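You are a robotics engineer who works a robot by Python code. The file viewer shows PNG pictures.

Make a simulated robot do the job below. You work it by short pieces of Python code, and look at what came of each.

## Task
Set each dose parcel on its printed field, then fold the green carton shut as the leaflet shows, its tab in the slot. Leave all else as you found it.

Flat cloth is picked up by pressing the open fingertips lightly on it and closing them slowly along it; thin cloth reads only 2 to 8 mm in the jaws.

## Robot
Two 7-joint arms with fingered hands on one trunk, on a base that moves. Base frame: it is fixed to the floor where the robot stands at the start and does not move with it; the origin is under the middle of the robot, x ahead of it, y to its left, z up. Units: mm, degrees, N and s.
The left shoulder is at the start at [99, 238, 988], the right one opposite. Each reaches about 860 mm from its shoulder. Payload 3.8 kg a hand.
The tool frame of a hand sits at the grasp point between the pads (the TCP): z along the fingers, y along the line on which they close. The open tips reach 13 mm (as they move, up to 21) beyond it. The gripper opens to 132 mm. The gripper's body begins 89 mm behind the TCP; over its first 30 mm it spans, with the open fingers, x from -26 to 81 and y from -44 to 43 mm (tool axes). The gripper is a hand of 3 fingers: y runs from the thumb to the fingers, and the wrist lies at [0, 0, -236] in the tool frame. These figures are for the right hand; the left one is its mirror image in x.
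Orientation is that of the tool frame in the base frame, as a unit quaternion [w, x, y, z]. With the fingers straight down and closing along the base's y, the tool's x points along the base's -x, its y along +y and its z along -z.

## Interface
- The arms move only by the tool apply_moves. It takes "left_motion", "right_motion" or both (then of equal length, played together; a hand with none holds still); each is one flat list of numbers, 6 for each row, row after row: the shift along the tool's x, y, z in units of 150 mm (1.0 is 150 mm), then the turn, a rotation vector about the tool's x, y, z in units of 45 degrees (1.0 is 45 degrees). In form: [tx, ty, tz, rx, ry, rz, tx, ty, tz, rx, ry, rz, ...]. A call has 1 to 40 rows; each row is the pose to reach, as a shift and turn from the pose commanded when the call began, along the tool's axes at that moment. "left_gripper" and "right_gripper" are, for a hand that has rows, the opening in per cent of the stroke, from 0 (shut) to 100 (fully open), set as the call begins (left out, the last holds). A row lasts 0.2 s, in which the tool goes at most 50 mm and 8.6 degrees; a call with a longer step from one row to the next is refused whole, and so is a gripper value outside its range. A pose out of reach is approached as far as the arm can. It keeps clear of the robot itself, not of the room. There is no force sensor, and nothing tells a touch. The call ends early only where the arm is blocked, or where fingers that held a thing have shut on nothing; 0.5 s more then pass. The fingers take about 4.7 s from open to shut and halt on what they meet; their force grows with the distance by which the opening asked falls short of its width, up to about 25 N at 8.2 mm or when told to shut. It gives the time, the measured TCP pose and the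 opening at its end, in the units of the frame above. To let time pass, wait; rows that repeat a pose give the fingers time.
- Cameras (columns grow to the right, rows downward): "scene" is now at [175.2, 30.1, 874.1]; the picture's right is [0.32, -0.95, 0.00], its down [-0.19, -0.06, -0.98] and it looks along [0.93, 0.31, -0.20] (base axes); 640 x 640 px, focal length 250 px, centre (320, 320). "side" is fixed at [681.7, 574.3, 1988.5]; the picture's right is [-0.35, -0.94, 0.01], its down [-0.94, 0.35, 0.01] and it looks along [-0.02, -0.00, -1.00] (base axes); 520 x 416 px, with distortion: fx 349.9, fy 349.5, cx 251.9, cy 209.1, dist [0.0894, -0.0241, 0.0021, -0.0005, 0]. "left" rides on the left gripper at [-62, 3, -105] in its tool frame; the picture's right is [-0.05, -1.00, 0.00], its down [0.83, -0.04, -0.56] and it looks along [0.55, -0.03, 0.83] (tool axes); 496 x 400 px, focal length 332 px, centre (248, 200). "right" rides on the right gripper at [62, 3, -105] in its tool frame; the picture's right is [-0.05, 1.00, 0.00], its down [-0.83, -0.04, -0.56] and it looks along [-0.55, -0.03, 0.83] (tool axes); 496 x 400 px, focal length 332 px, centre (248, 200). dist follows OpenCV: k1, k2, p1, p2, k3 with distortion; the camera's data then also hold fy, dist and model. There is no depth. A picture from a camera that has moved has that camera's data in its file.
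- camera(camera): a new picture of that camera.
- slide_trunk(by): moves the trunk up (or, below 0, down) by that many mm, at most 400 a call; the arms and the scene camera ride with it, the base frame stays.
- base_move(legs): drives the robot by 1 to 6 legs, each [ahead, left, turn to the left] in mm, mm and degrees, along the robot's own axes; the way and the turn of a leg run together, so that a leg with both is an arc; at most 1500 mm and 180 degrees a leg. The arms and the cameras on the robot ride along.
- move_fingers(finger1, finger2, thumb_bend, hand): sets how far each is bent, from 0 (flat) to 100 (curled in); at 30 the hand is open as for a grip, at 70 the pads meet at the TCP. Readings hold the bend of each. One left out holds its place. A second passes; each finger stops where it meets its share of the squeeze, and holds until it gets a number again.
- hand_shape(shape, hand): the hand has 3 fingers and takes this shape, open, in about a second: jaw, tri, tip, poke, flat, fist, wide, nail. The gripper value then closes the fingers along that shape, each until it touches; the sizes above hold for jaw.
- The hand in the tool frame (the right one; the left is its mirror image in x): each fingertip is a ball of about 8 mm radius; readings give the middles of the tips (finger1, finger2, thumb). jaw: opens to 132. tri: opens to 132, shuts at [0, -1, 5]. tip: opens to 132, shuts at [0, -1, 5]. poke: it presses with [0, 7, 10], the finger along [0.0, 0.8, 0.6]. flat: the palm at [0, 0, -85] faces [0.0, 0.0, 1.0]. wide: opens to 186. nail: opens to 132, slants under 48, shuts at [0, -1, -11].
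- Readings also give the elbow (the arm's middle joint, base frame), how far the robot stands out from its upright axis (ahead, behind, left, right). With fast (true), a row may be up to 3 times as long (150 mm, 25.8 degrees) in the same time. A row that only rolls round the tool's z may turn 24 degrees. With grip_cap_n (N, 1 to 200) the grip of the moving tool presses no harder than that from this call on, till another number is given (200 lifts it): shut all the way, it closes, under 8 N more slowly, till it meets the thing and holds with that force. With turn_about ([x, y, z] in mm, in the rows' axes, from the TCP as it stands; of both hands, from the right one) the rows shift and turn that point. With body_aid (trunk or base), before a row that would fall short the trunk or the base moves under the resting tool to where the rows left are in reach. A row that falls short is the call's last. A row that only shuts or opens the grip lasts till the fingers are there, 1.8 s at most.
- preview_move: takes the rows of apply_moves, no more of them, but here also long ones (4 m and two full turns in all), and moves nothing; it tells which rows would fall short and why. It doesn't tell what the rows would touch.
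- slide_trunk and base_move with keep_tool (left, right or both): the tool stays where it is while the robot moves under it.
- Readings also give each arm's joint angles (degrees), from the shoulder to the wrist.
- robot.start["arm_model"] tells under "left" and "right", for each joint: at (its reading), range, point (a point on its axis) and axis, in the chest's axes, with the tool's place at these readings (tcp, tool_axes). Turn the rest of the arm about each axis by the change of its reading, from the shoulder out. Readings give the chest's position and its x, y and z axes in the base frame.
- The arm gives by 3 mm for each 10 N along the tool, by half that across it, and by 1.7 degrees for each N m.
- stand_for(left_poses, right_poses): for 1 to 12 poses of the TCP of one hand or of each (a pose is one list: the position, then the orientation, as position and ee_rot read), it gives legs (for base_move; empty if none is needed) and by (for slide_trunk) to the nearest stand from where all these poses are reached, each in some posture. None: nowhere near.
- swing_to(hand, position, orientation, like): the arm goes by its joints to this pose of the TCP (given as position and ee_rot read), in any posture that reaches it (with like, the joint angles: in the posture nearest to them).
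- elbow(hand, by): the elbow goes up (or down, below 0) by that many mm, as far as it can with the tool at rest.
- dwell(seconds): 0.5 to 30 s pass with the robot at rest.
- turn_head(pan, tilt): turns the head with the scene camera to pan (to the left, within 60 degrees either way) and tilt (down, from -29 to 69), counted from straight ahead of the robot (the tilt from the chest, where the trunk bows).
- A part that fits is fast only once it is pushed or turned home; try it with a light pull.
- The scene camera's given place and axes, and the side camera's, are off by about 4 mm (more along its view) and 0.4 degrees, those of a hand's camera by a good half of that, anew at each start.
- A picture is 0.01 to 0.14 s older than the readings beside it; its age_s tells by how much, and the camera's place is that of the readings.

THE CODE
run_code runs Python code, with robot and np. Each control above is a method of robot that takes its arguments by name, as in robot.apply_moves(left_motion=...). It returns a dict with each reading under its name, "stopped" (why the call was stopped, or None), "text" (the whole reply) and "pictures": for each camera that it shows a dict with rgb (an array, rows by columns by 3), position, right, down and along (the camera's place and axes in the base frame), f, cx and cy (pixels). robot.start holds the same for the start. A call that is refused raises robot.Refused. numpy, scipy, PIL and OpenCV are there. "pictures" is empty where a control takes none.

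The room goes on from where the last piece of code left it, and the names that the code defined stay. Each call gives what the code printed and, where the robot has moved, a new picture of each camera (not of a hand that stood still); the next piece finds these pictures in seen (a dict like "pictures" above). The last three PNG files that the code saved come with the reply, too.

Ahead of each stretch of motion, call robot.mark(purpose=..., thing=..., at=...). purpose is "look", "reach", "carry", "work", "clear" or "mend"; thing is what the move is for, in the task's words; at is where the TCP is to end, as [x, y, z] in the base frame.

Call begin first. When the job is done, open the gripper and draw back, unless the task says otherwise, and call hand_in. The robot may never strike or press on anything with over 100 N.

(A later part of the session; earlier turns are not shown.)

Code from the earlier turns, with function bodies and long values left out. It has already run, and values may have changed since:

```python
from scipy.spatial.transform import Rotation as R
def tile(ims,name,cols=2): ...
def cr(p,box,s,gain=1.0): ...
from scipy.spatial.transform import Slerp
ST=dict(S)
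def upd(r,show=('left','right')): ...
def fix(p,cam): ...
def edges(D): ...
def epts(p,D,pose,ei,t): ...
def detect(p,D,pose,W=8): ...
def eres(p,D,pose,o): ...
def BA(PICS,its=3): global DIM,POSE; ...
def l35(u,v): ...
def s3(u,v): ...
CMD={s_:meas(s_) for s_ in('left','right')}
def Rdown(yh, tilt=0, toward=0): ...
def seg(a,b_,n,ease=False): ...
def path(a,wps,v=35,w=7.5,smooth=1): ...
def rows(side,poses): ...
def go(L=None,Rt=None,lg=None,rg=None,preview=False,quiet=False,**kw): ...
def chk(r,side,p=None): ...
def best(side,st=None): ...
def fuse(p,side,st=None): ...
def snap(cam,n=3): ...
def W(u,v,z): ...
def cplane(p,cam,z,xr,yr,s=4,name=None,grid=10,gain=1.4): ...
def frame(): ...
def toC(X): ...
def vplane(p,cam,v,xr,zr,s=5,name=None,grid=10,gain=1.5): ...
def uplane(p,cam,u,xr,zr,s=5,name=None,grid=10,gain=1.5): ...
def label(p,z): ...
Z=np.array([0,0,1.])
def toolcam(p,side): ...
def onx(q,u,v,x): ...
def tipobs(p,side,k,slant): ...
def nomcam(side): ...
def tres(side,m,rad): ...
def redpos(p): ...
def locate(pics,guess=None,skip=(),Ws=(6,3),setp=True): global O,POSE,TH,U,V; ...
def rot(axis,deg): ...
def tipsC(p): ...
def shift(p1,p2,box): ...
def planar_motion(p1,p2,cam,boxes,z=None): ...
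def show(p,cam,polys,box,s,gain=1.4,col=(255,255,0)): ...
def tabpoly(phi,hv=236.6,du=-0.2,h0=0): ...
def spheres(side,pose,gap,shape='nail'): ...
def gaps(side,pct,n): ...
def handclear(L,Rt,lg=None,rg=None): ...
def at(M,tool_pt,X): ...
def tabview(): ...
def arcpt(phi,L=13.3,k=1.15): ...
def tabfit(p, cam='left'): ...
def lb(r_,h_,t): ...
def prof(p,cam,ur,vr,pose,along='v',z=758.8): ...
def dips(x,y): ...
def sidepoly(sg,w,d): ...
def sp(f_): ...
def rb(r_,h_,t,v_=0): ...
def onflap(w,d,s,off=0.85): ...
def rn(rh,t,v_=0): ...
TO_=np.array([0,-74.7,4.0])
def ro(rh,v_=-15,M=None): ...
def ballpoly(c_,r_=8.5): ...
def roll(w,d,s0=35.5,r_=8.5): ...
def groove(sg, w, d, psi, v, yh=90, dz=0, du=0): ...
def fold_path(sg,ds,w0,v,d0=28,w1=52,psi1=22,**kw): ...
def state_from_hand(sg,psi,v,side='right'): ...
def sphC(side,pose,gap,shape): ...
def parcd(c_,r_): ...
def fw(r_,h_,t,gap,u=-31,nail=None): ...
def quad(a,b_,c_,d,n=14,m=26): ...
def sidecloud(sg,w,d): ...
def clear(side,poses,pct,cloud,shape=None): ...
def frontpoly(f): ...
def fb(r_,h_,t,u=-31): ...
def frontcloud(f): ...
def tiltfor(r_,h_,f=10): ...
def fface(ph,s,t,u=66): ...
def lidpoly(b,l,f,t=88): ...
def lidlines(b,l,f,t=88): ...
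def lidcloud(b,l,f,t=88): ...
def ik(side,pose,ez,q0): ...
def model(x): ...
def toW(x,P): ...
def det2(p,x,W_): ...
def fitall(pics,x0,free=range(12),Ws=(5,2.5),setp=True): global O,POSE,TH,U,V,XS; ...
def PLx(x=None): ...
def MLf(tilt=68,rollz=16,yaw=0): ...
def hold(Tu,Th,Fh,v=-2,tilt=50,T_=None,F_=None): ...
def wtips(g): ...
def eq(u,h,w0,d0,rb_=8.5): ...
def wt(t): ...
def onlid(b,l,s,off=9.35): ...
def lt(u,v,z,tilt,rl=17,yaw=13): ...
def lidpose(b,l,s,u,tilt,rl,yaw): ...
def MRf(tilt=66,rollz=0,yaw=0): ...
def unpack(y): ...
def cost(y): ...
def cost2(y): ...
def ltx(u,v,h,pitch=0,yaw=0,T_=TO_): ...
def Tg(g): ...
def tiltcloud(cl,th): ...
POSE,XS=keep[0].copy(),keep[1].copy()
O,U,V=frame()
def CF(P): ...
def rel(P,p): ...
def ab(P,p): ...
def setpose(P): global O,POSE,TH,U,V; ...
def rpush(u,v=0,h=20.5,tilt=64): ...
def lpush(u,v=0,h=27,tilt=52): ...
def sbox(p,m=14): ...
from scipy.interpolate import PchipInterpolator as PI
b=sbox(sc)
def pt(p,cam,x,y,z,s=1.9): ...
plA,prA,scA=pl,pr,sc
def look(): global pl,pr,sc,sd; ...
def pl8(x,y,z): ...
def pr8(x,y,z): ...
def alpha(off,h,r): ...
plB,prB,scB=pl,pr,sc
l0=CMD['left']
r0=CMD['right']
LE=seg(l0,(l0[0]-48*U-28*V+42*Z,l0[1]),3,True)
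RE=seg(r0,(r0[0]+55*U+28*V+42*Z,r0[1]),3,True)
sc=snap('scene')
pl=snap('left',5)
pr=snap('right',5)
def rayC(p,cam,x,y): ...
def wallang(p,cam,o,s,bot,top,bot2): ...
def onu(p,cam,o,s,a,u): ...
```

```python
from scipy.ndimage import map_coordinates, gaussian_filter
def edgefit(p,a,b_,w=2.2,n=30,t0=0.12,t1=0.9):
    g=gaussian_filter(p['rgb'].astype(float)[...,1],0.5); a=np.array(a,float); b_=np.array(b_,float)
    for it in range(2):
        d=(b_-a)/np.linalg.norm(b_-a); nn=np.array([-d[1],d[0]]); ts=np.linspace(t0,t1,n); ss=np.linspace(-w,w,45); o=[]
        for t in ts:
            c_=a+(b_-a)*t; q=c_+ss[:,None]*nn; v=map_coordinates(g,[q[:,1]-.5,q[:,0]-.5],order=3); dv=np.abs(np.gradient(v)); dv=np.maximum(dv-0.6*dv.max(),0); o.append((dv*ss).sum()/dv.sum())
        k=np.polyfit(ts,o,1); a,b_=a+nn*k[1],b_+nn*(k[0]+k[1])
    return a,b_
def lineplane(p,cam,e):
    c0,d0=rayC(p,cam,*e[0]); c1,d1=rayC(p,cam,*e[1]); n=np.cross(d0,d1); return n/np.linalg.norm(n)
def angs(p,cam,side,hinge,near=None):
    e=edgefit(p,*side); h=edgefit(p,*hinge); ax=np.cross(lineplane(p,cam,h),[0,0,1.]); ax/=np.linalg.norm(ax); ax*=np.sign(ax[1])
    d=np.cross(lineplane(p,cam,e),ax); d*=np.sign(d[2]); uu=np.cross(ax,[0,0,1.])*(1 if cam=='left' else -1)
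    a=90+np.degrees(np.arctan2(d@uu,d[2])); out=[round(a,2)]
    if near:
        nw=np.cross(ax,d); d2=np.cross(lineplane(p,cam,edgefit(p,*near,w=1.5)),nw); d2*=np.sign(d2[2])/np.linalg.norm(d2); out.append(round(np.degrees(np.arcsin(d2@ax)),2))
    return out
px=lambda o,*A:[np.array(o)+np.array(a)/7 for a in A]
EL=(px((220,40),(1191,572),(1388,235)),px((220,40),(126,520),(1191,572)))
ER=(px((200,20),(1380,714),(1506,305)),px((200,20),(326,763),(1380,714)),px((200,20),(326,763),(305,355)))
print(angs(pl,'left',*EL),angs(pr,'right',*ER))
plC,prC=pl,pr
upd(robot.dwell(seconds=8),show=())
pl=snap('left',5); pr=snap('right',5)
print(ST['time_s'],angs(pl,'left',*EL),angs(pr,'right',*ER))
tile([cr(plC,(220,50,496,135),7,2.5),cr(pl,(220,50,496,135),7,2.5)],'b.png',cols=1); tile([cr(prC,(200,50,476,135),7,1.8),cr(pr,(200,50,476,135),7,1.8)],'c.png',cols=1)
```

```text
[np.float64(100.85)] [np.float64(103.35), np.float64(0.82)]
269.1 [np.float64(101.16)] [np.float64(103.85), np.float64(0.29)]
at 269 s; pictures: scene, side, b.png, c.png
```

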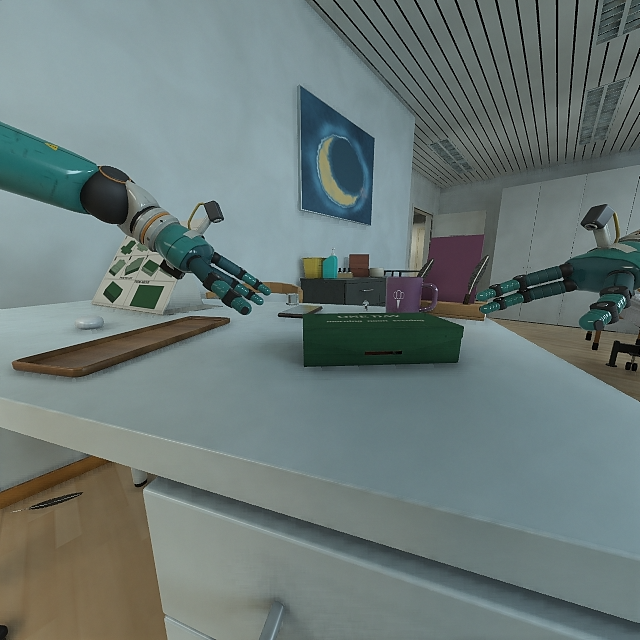

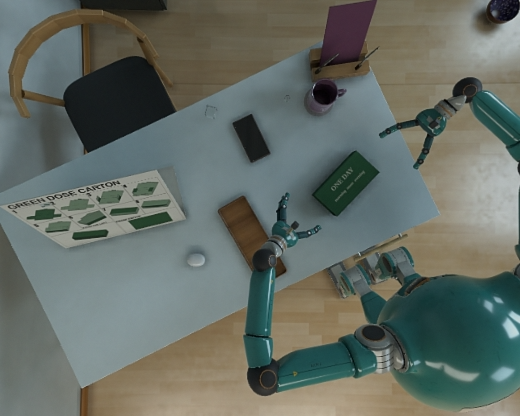

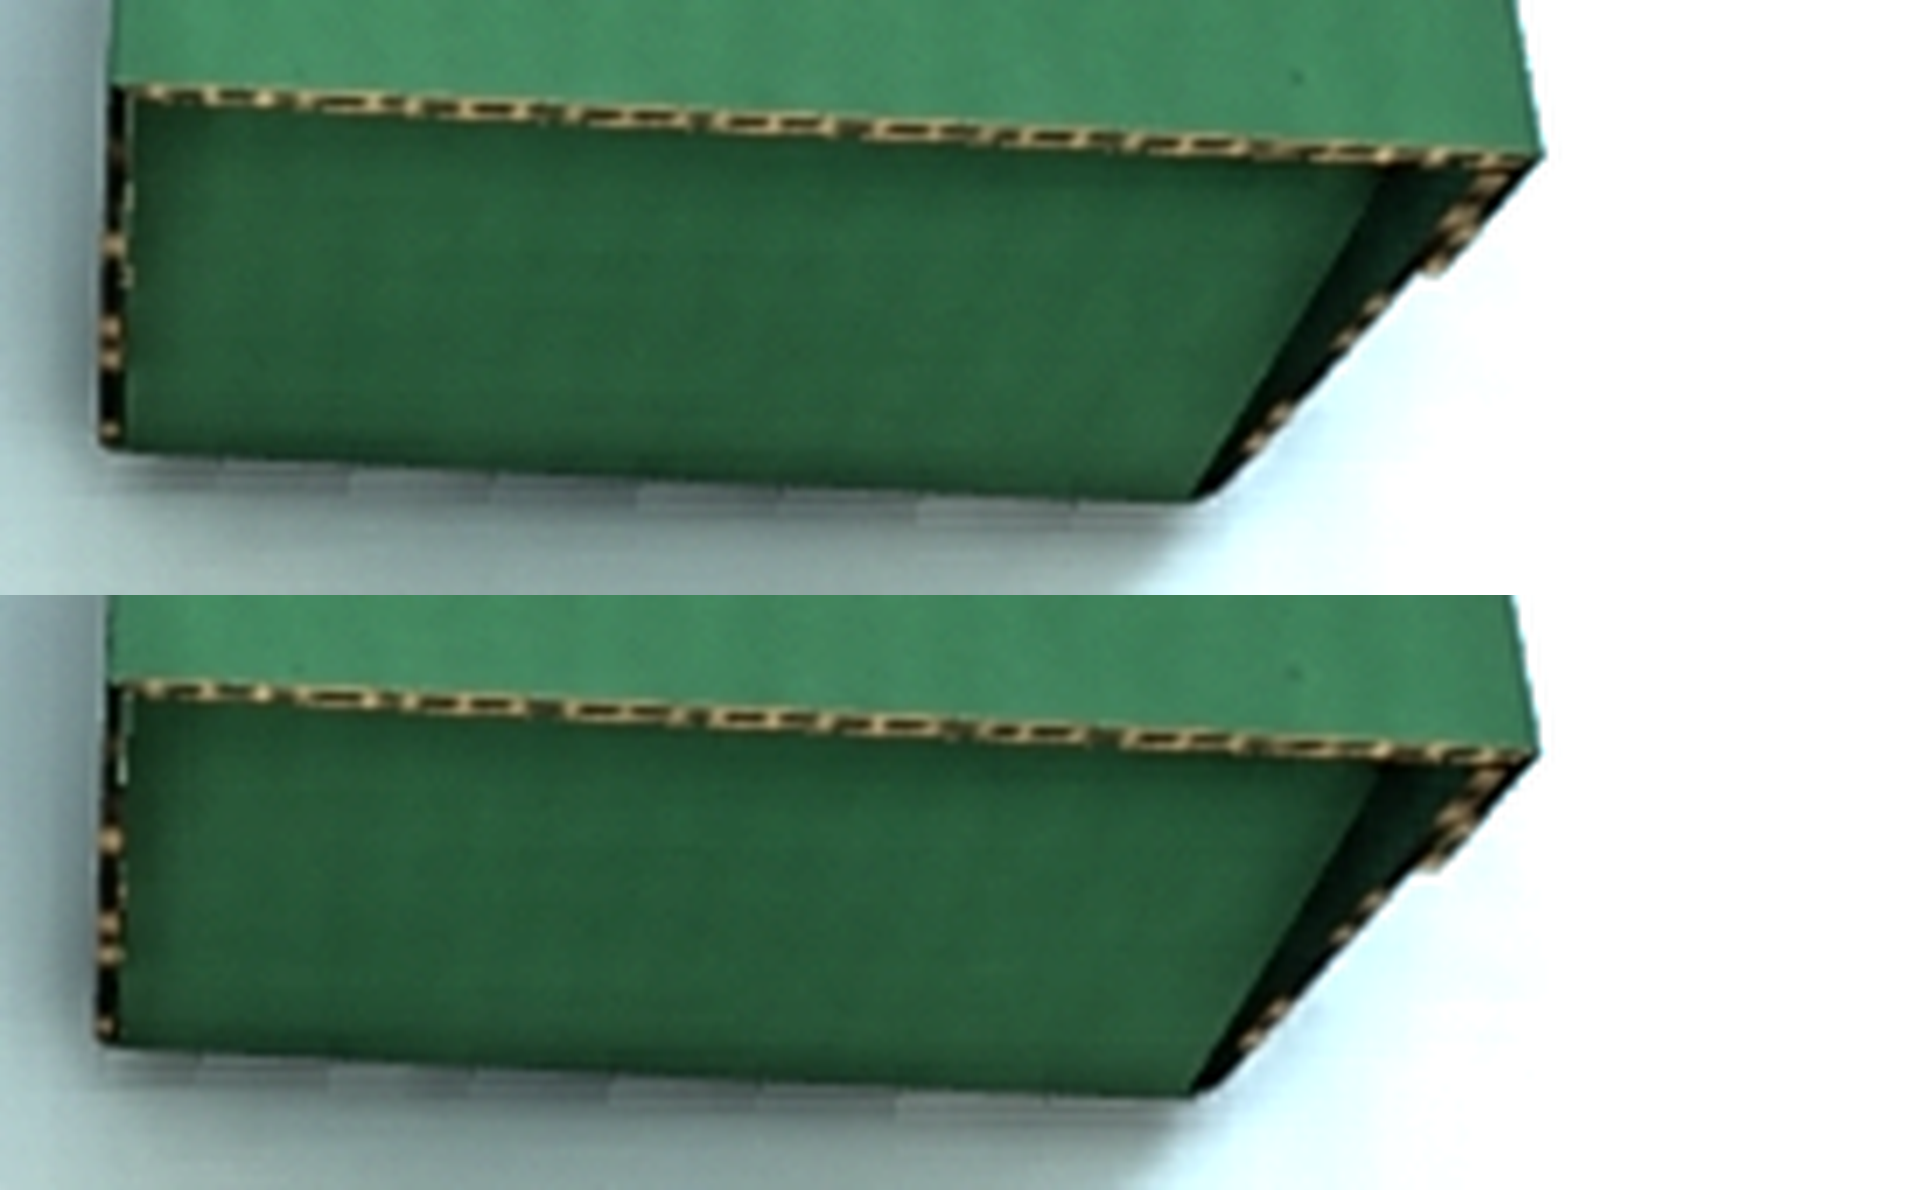

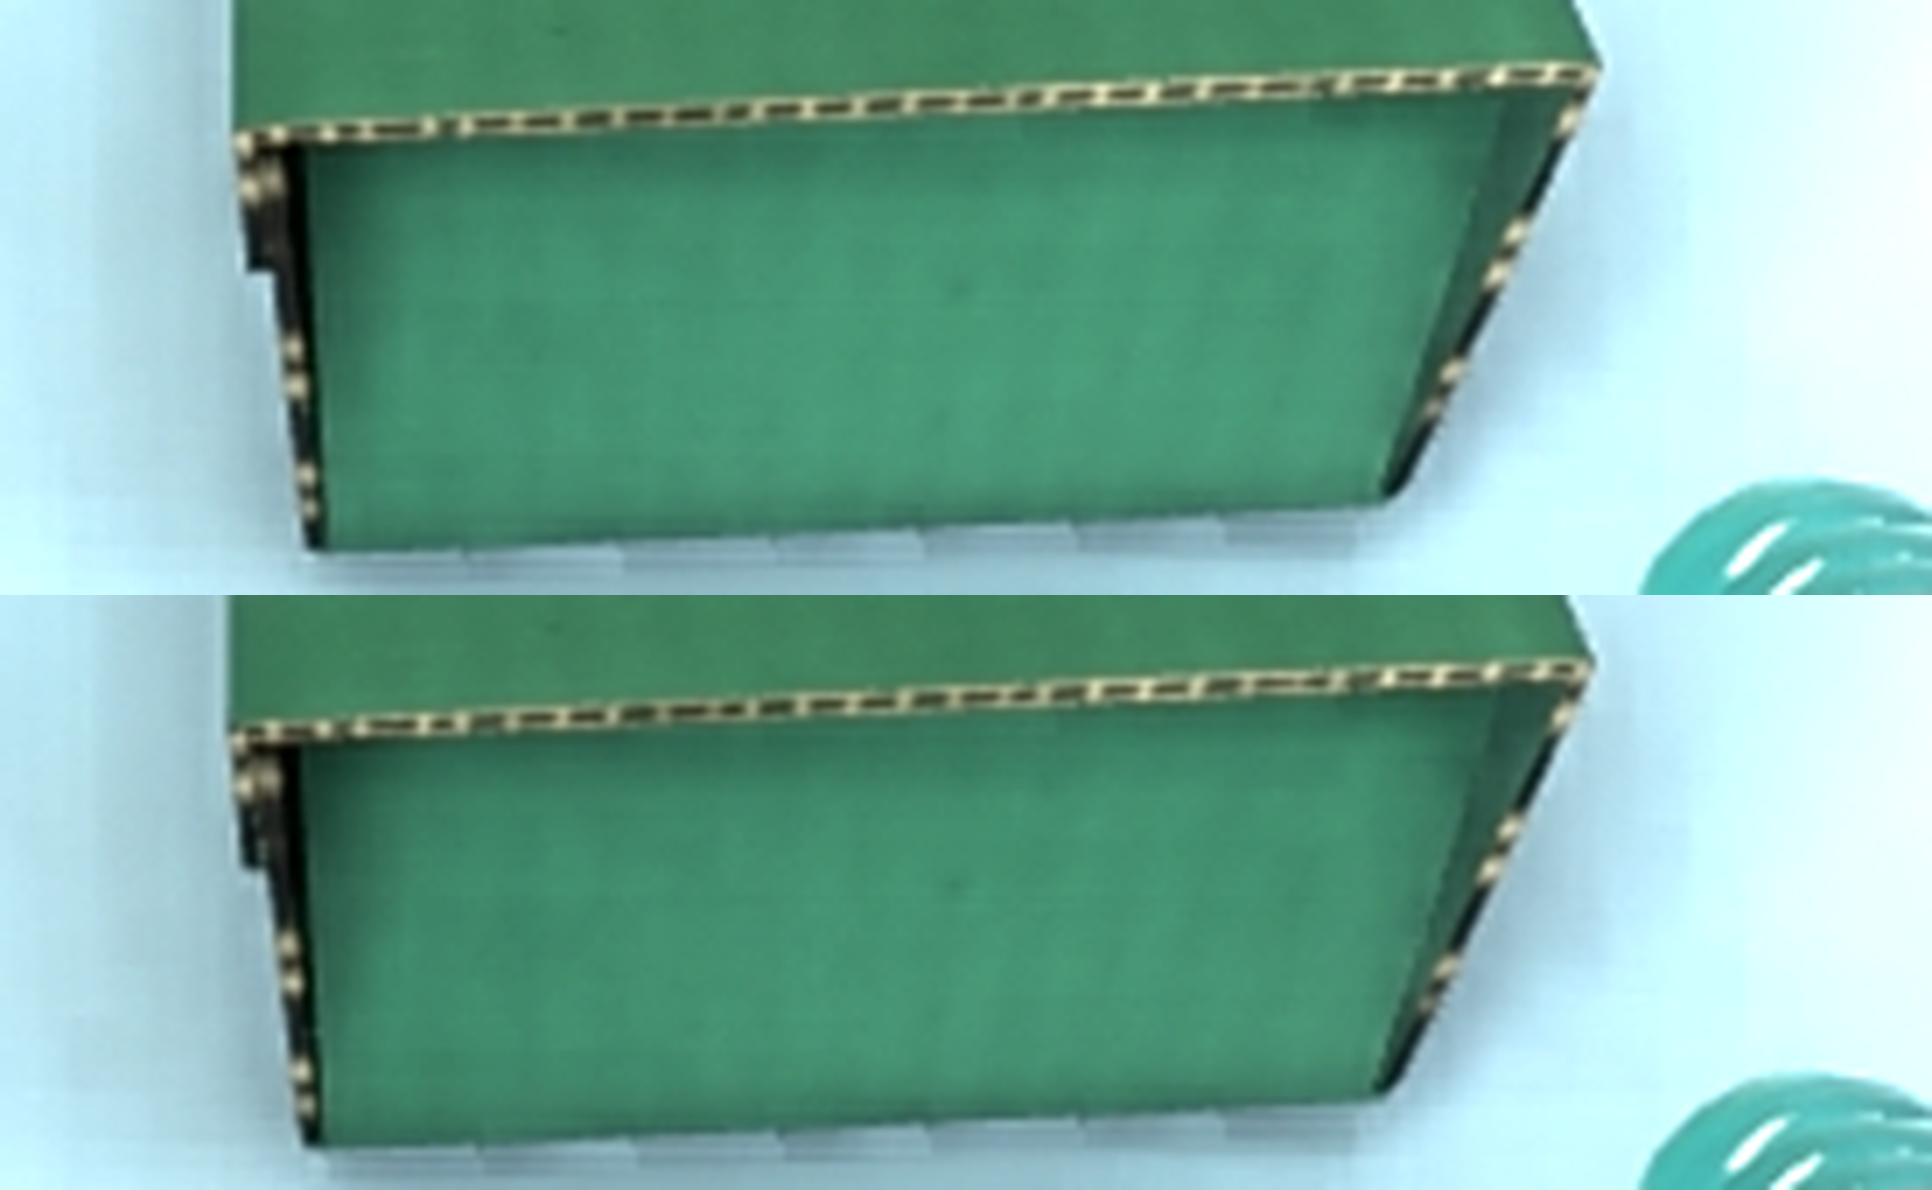

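```python
Pn=POSE.copy(); Pn[:2]+=0.8*V[:2]; Pn[2]+=0.3; setpose(Pn); XS=np.array([*POSE[:3],103,75,101,77,89,90,90,90,0.])
l0=CMD['left']; t0=toC(l0[0]+l0[1]@TO_); t0[2]-=760.2; print(t0)
lg_=ltx(-12,-76.1,45,-13)
n=11; sl=Slerp([0,8,n],R.from_matrix([l0[1],lg_[1],lg_[1]]))
Q=PI([0,3,6,8.5,11],np.array([t0,[-140,-62,80],[-70,-77,78],[-25,-77,62],[-12,-76.1,45]]))(np.arange(1,n+1))
LF=[at(sl(i+1).as_matrix(),TO_,W(q[0],q[1],760.2+q[2])) for i,q in enumerate(Q)]
cloud=np.r_[lidcloud(89,91,90),frontcloud(89)]
clear('left',LF,100,cloud); handclear(LF,None)
go(L=LF,preview=True)
```

```text
[-175.2  -30.9   72. ]
0: p86 c61.5thdT z56 | 1: p80 c52.0thdT z56 | 2: p72 c40.6f1dT z53 | 3: p54 c25.3f1dT z50 | 4: p39 c13.0f2dT z46 | 5: p32 c9.4f2dT z42 | 6: p27 c8.9f2dT z35 | 7: p23 c8.2f1dT z24 | 8: p24 c7.8f2mT z17 | 9: p24 c7.2f2m z11 | 10: p24 c6.8f2m z4
0:333(f1dT/f1dT) z56,49 1:316(f1dT/f1dT) z56,49 2:299(f1dT/f1dT) z54,49 3:277(f1dT/f1dT) z50,49 4:251(f1dT/f1dT) z46,49 5:217(cam/f1dT) z42,49 6:180(cam/f1dT) z35,49 7:145(cam/f1dT) z25,49 8:133(cam/f1dT) z18,49 9:124(cam/f1dT) z11,49 10:119(cam/f1dT) z4,49
11 rows: every row is in reach
left fingertips at the last pose, as now bent (base frame): [[701.0, 274.0, 770.0], [690.0, 295.0, 769.0], [566.0, 219.0, 805.0]]
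at 269 s; pictures: scene, side
```

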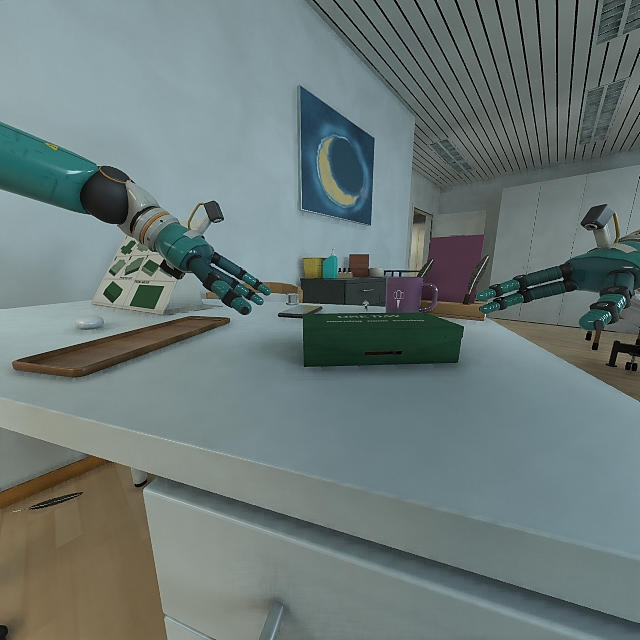

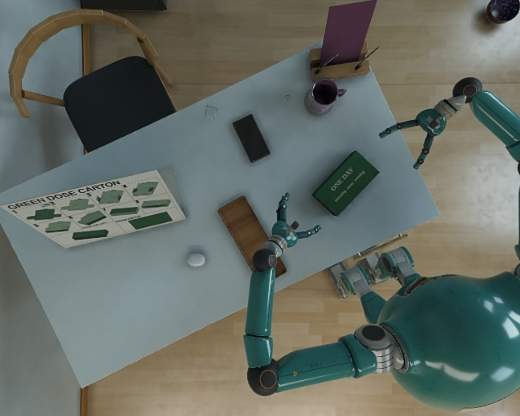

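```python
for pit,h in((-13,45),(-15,50),(-17,55)):
    for gap in(131,114,111,108):
        c_,rr,nm=sphC('left',ltx(-12,-76,h,pit),gap,'nail'); e=np.linalg.norm(c_[:,None]-cloud[None],axis=2).min(1)-rr-0.85
        print(pit,gap,{k:round(float(e[[n==k for n in nm]].min()),1) for k in('f1m','f1mT','f1dT','thmT','thd','thdT')},c_[nm.index('thdT')],c_[nm.index('f1dT')])
```

```text
-13 131 {'f1m': 6.9, 'f1mT': 8.9, 'f1dT': 9.7, 'thmT': 9.3, 'thd': 8.8, 'thdT': 12.6} [-12.  -76.3  45.9] [-0.2 68.7 11.4]
-13 114 {'f1m': 3.4, 'f1mT': 3.7, 'f1dT': 1.2, 'thmT': 5.6, 'thd': 1.6, 'thdT': 4.4} [-12. -68.  44.] [-0.2 60.1 13.4]
-13 111 {'f1m': 2.6, 'f1mT': 2.8, 'f1dT': -0.3, 'thmT': 5.1, 'thd': 0.2, 'thdT': 3.0} [-12.  -66.5  43.6] [-0.2 58.6 13.7]
-13 108 {'f1m': 1.9, 'f1mT': 1.9, 'f1dT': -1.7, 'thmT': 4.6, 'thd': -1.1, 'thdT': 1.5} [-12.  -65.1  43.3] [-0.2 57.1 14.1]
-15 131 {'f1m': 7.0, 'f1mT': 8.5, 'f1dT': 8.4, 'thmT': 13.1, 'thd': 10.8, 'thdT': 12.7} [-12.  -76.3  50.9] [-0.2 67.4 11.3]
-15 114 {'f1m': 3.3, 'f1mT': 3.4, 'f1dT': 0.0, 'thmT': 9.7, 'thd': 3.2, 'thdT': 4.4} [-12.  -68.1  48.7] [-0.2 58.9 13.6]
-15 111 {'f1m': 2.5, 'f1mT': 2.5, 'f1dT': -1.4, 'thmT': 9.3, 'thd': 1.8, 'thdT': 3.0} [-12.  -66.6  48.3] [-0.2 57.4 14. ]
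-15 108 {'f1m': 1.8, 'f1mT': 1.6, 'f1dT': -2.9, 'thmT': 8.8, 'thd': 0.4, 'thdT': 1.5} [-12.  -65.2  47.9] [-0.2 55.9 14.4]
-17 131 {'f1m': 6.9, 'f1mT': 8.0, 'f1dT': 6.9, 'thmT': 17.1, 'thd': 13.1, 'thdT': 13.7} [-12.  -76.3  55.9] [-0.2 65.9 11.4]
-17 114 {'f1m': 3.0, 'f1mT': 2.9, 'f1dT': -1.3, 'thmT': 13.9, 'thd': 5.4, 'thdT': 5.2} [-12.  -68.2  53.4] [-0.2 57.5 13.9]
-17 111 {'f1m': 2.2, 'f1mT': 2.0, 'f1dT': -2.7, 'thmT': 13.5, 'thd': 4.0, 'thdT': 3.7} [-12.  -66.7  53. ] [-0.2 56.  14.4]
-17 108 {'f1m': 1.5, 'f1mT': 1.1, 'f1dT': -4.2, 'thmT': 13.1, 'thd': 2.7, 'thdT': 2.2} [-12.  -65.3  52.5] [-0.2 54.5 14.8]
at 269 s; pictures: none, as the robot has not moved
```

```python
lg_=ltx(-12,-75.4,47.7,-14)
sl=Slerp([0,8,n],R.from_matrix([l0[1],lg_[1],lg_[1]]))
Q=PI([0,3,6,8.5,11],np.array([t0,[-140,-62,80],[-70,-76.5,80],[-25,-76.5,64],[-12,-75.4,47.7]]))(np.arange(1,n+1))
LF=[at(sl(i+1).as_matrix(),TO_,W(q[0],q[1],760.2+q[2])) for i,q in enumerate(Q)]
robot.mark(purpose='mend',thing='green carton (end walls pressed too far in)',at=LF[-1][0].round(0).tolist())
go(L=LF,quiet=True)
pl=snap('left'); print(tipsC(pl))
go(L=[CMD['left']],lg=78,grip_cap_n=2)
prD=pr
sc=snap('scene'); pl=snap('left'); pr=snap('right',5); print(tipsC(pl),angs(pr,'right',*ER))
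tile([cr(scB,tuple(b),7,2.0),cr(sc,tuple(b),7,2.0)],'a.png',cols=1)
tile([cr(prD,(200,50,476,135),7,1.8),cr(pr,(200,50,476,135),7,1.8)],'c.png',cols=1)
```

```text
err left [ 0.8 -0.7 -1. ] [ 0.1 -0.3  0.1] t 271.6
[[  2.1  69.2 769.3]
 [-22.4  69.4 768.7]
 [ -9.7 -75.2 805.6]]
left [632.6, 253.0, 792.7] [-0.061, 0.519, 0.847, -0.103] gap 114.3 tips [[-11.3, 64.1, 5.9], [12.5, 65.3, 6.3], [0.0, -65.0, 5.6]] q [108.2, 48.2, -59.0, 84.1, -82.7, 101.2, -95.4]
  err left [ 0.7 -0.6 -1. ] [-0.1 -0.3  0. ] t 272.7
[[  1.1  59.3 771.1]
 [-22.7  60.3 770.4]
 [-10.2 -66.1 802.1]] [np.float64(103.48), np.float64(0.5)]
at 273 s; pictures: scene, left, side, a.png, c.png
```

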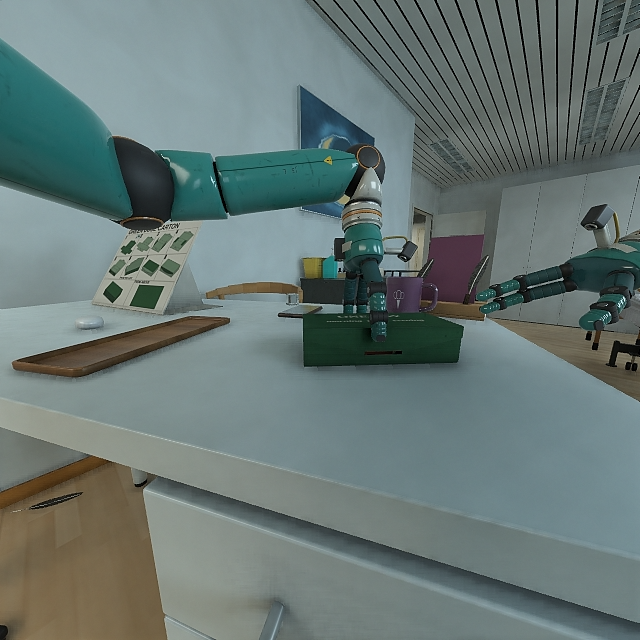

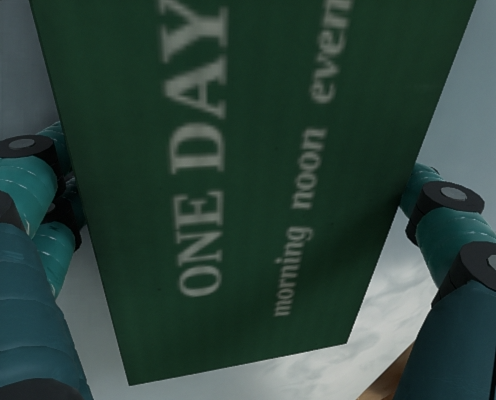

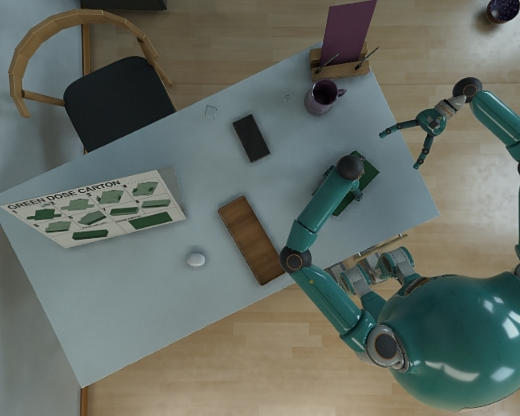

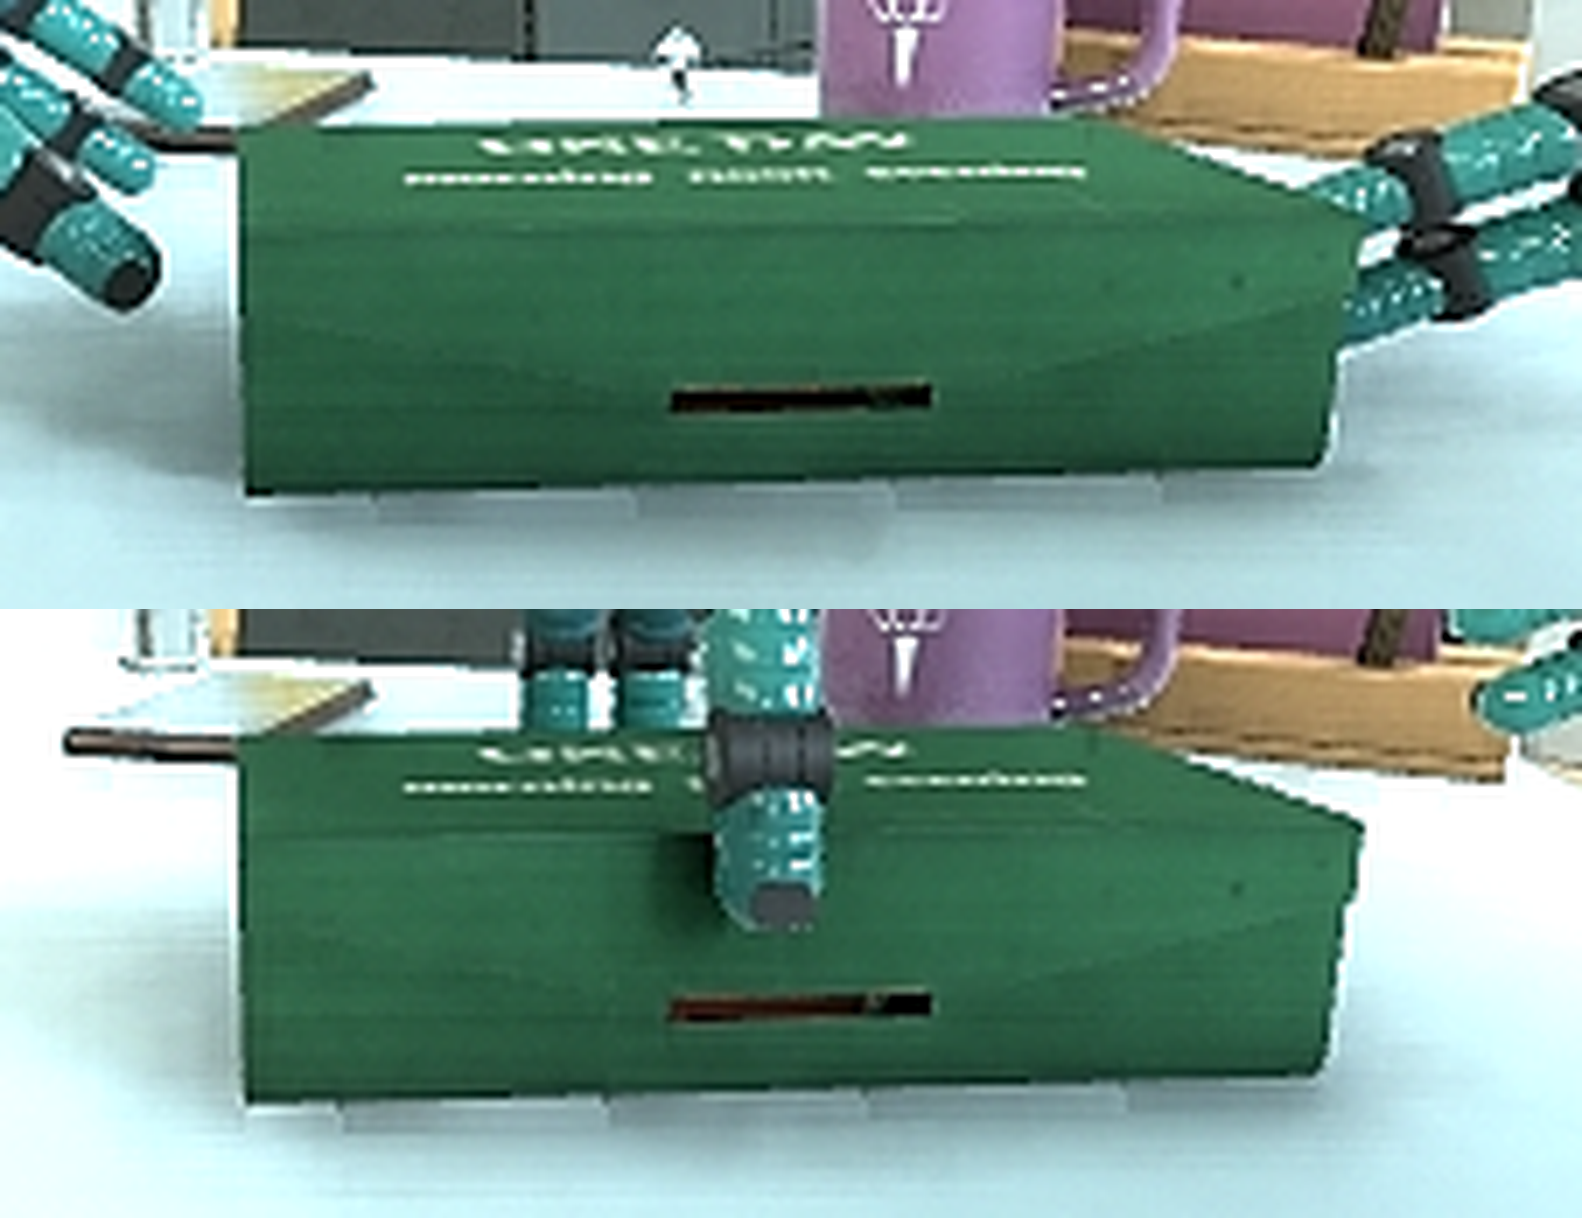

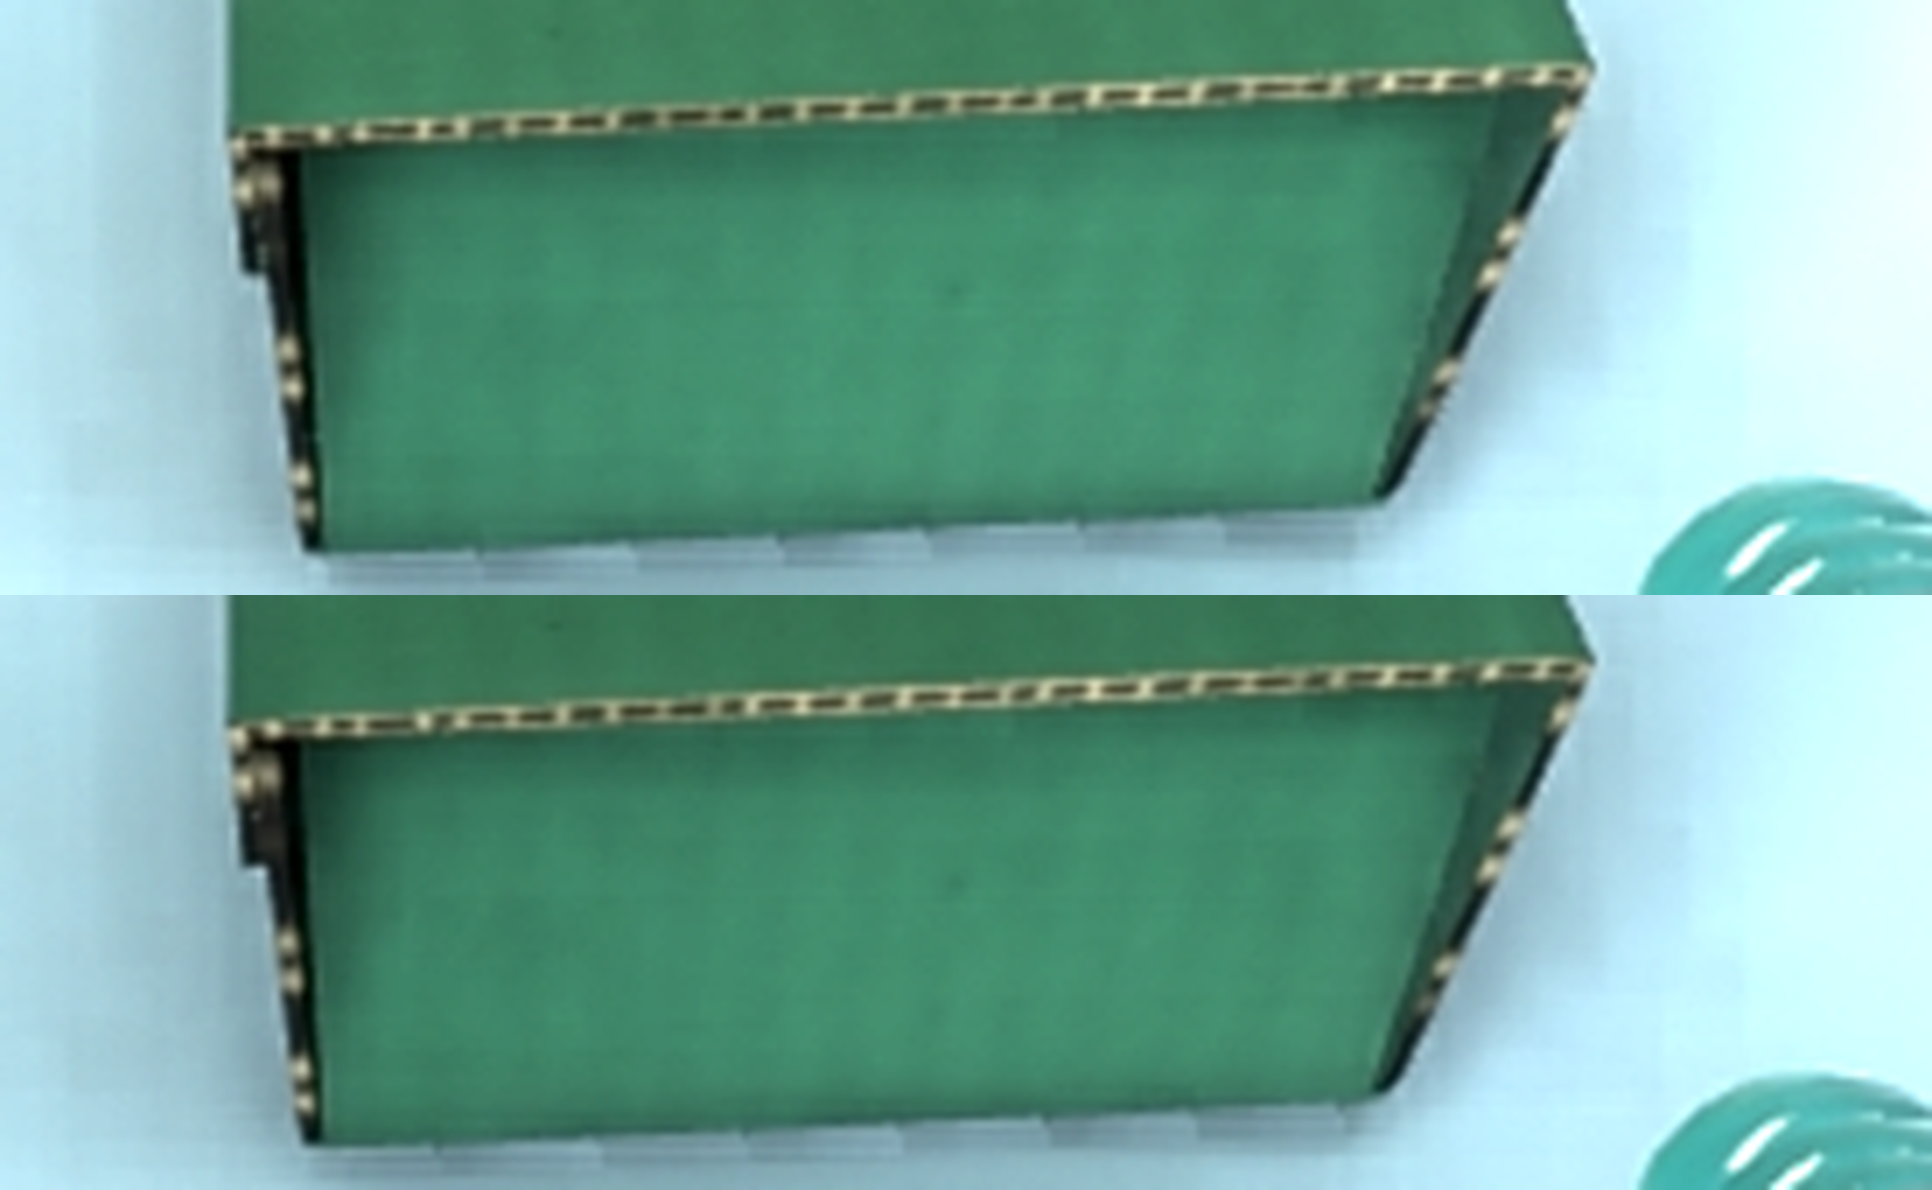

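```python
def look2():
    global sc,pl,pr
    sc=snap('scene'); pl=snap('left'); pr=snap('right',5); print(tipsC(pl),angs(pr,'right',*ER))
    tile([cr(scB,tuple(b),7,2.0),cr(sc,tuple(b),7,2.0)],'a.png',cols=1)
    tile([cr(prD,(200,50,476,135),7,1.8),cr(pr,(200,50,476,135),7,1.8)],'c.png',cols=1)
scE=sc
go(L=[CMD['left']]*2,lg=76,grip_cap_n=5)
look2()
```

```text
left [632.7, 253.1, 792.7] [-0.061, 0.518, 0.847, -0.102] gap 112.3 tips [[-12.3, 63.3, 6.3], [11.9, 64.6, 6.2], [-0.4, -63.9, 5.9]] q [108.2, 48.2, -59.1, 84.2, -82.8, 101.2, -95.4]
  err left [ 0.8 -0.5 -1. ] [ 0.  -0.4  0.1] t 273.4
[[  1.9  58.5 770.9]
 [-22.3  59.8 770.6]
 [-10.  -65.  801.3]] [np.float64(101.7), np.float64(0.72)]
at 273 s; pictures: scene, side, a.png, c.png
```

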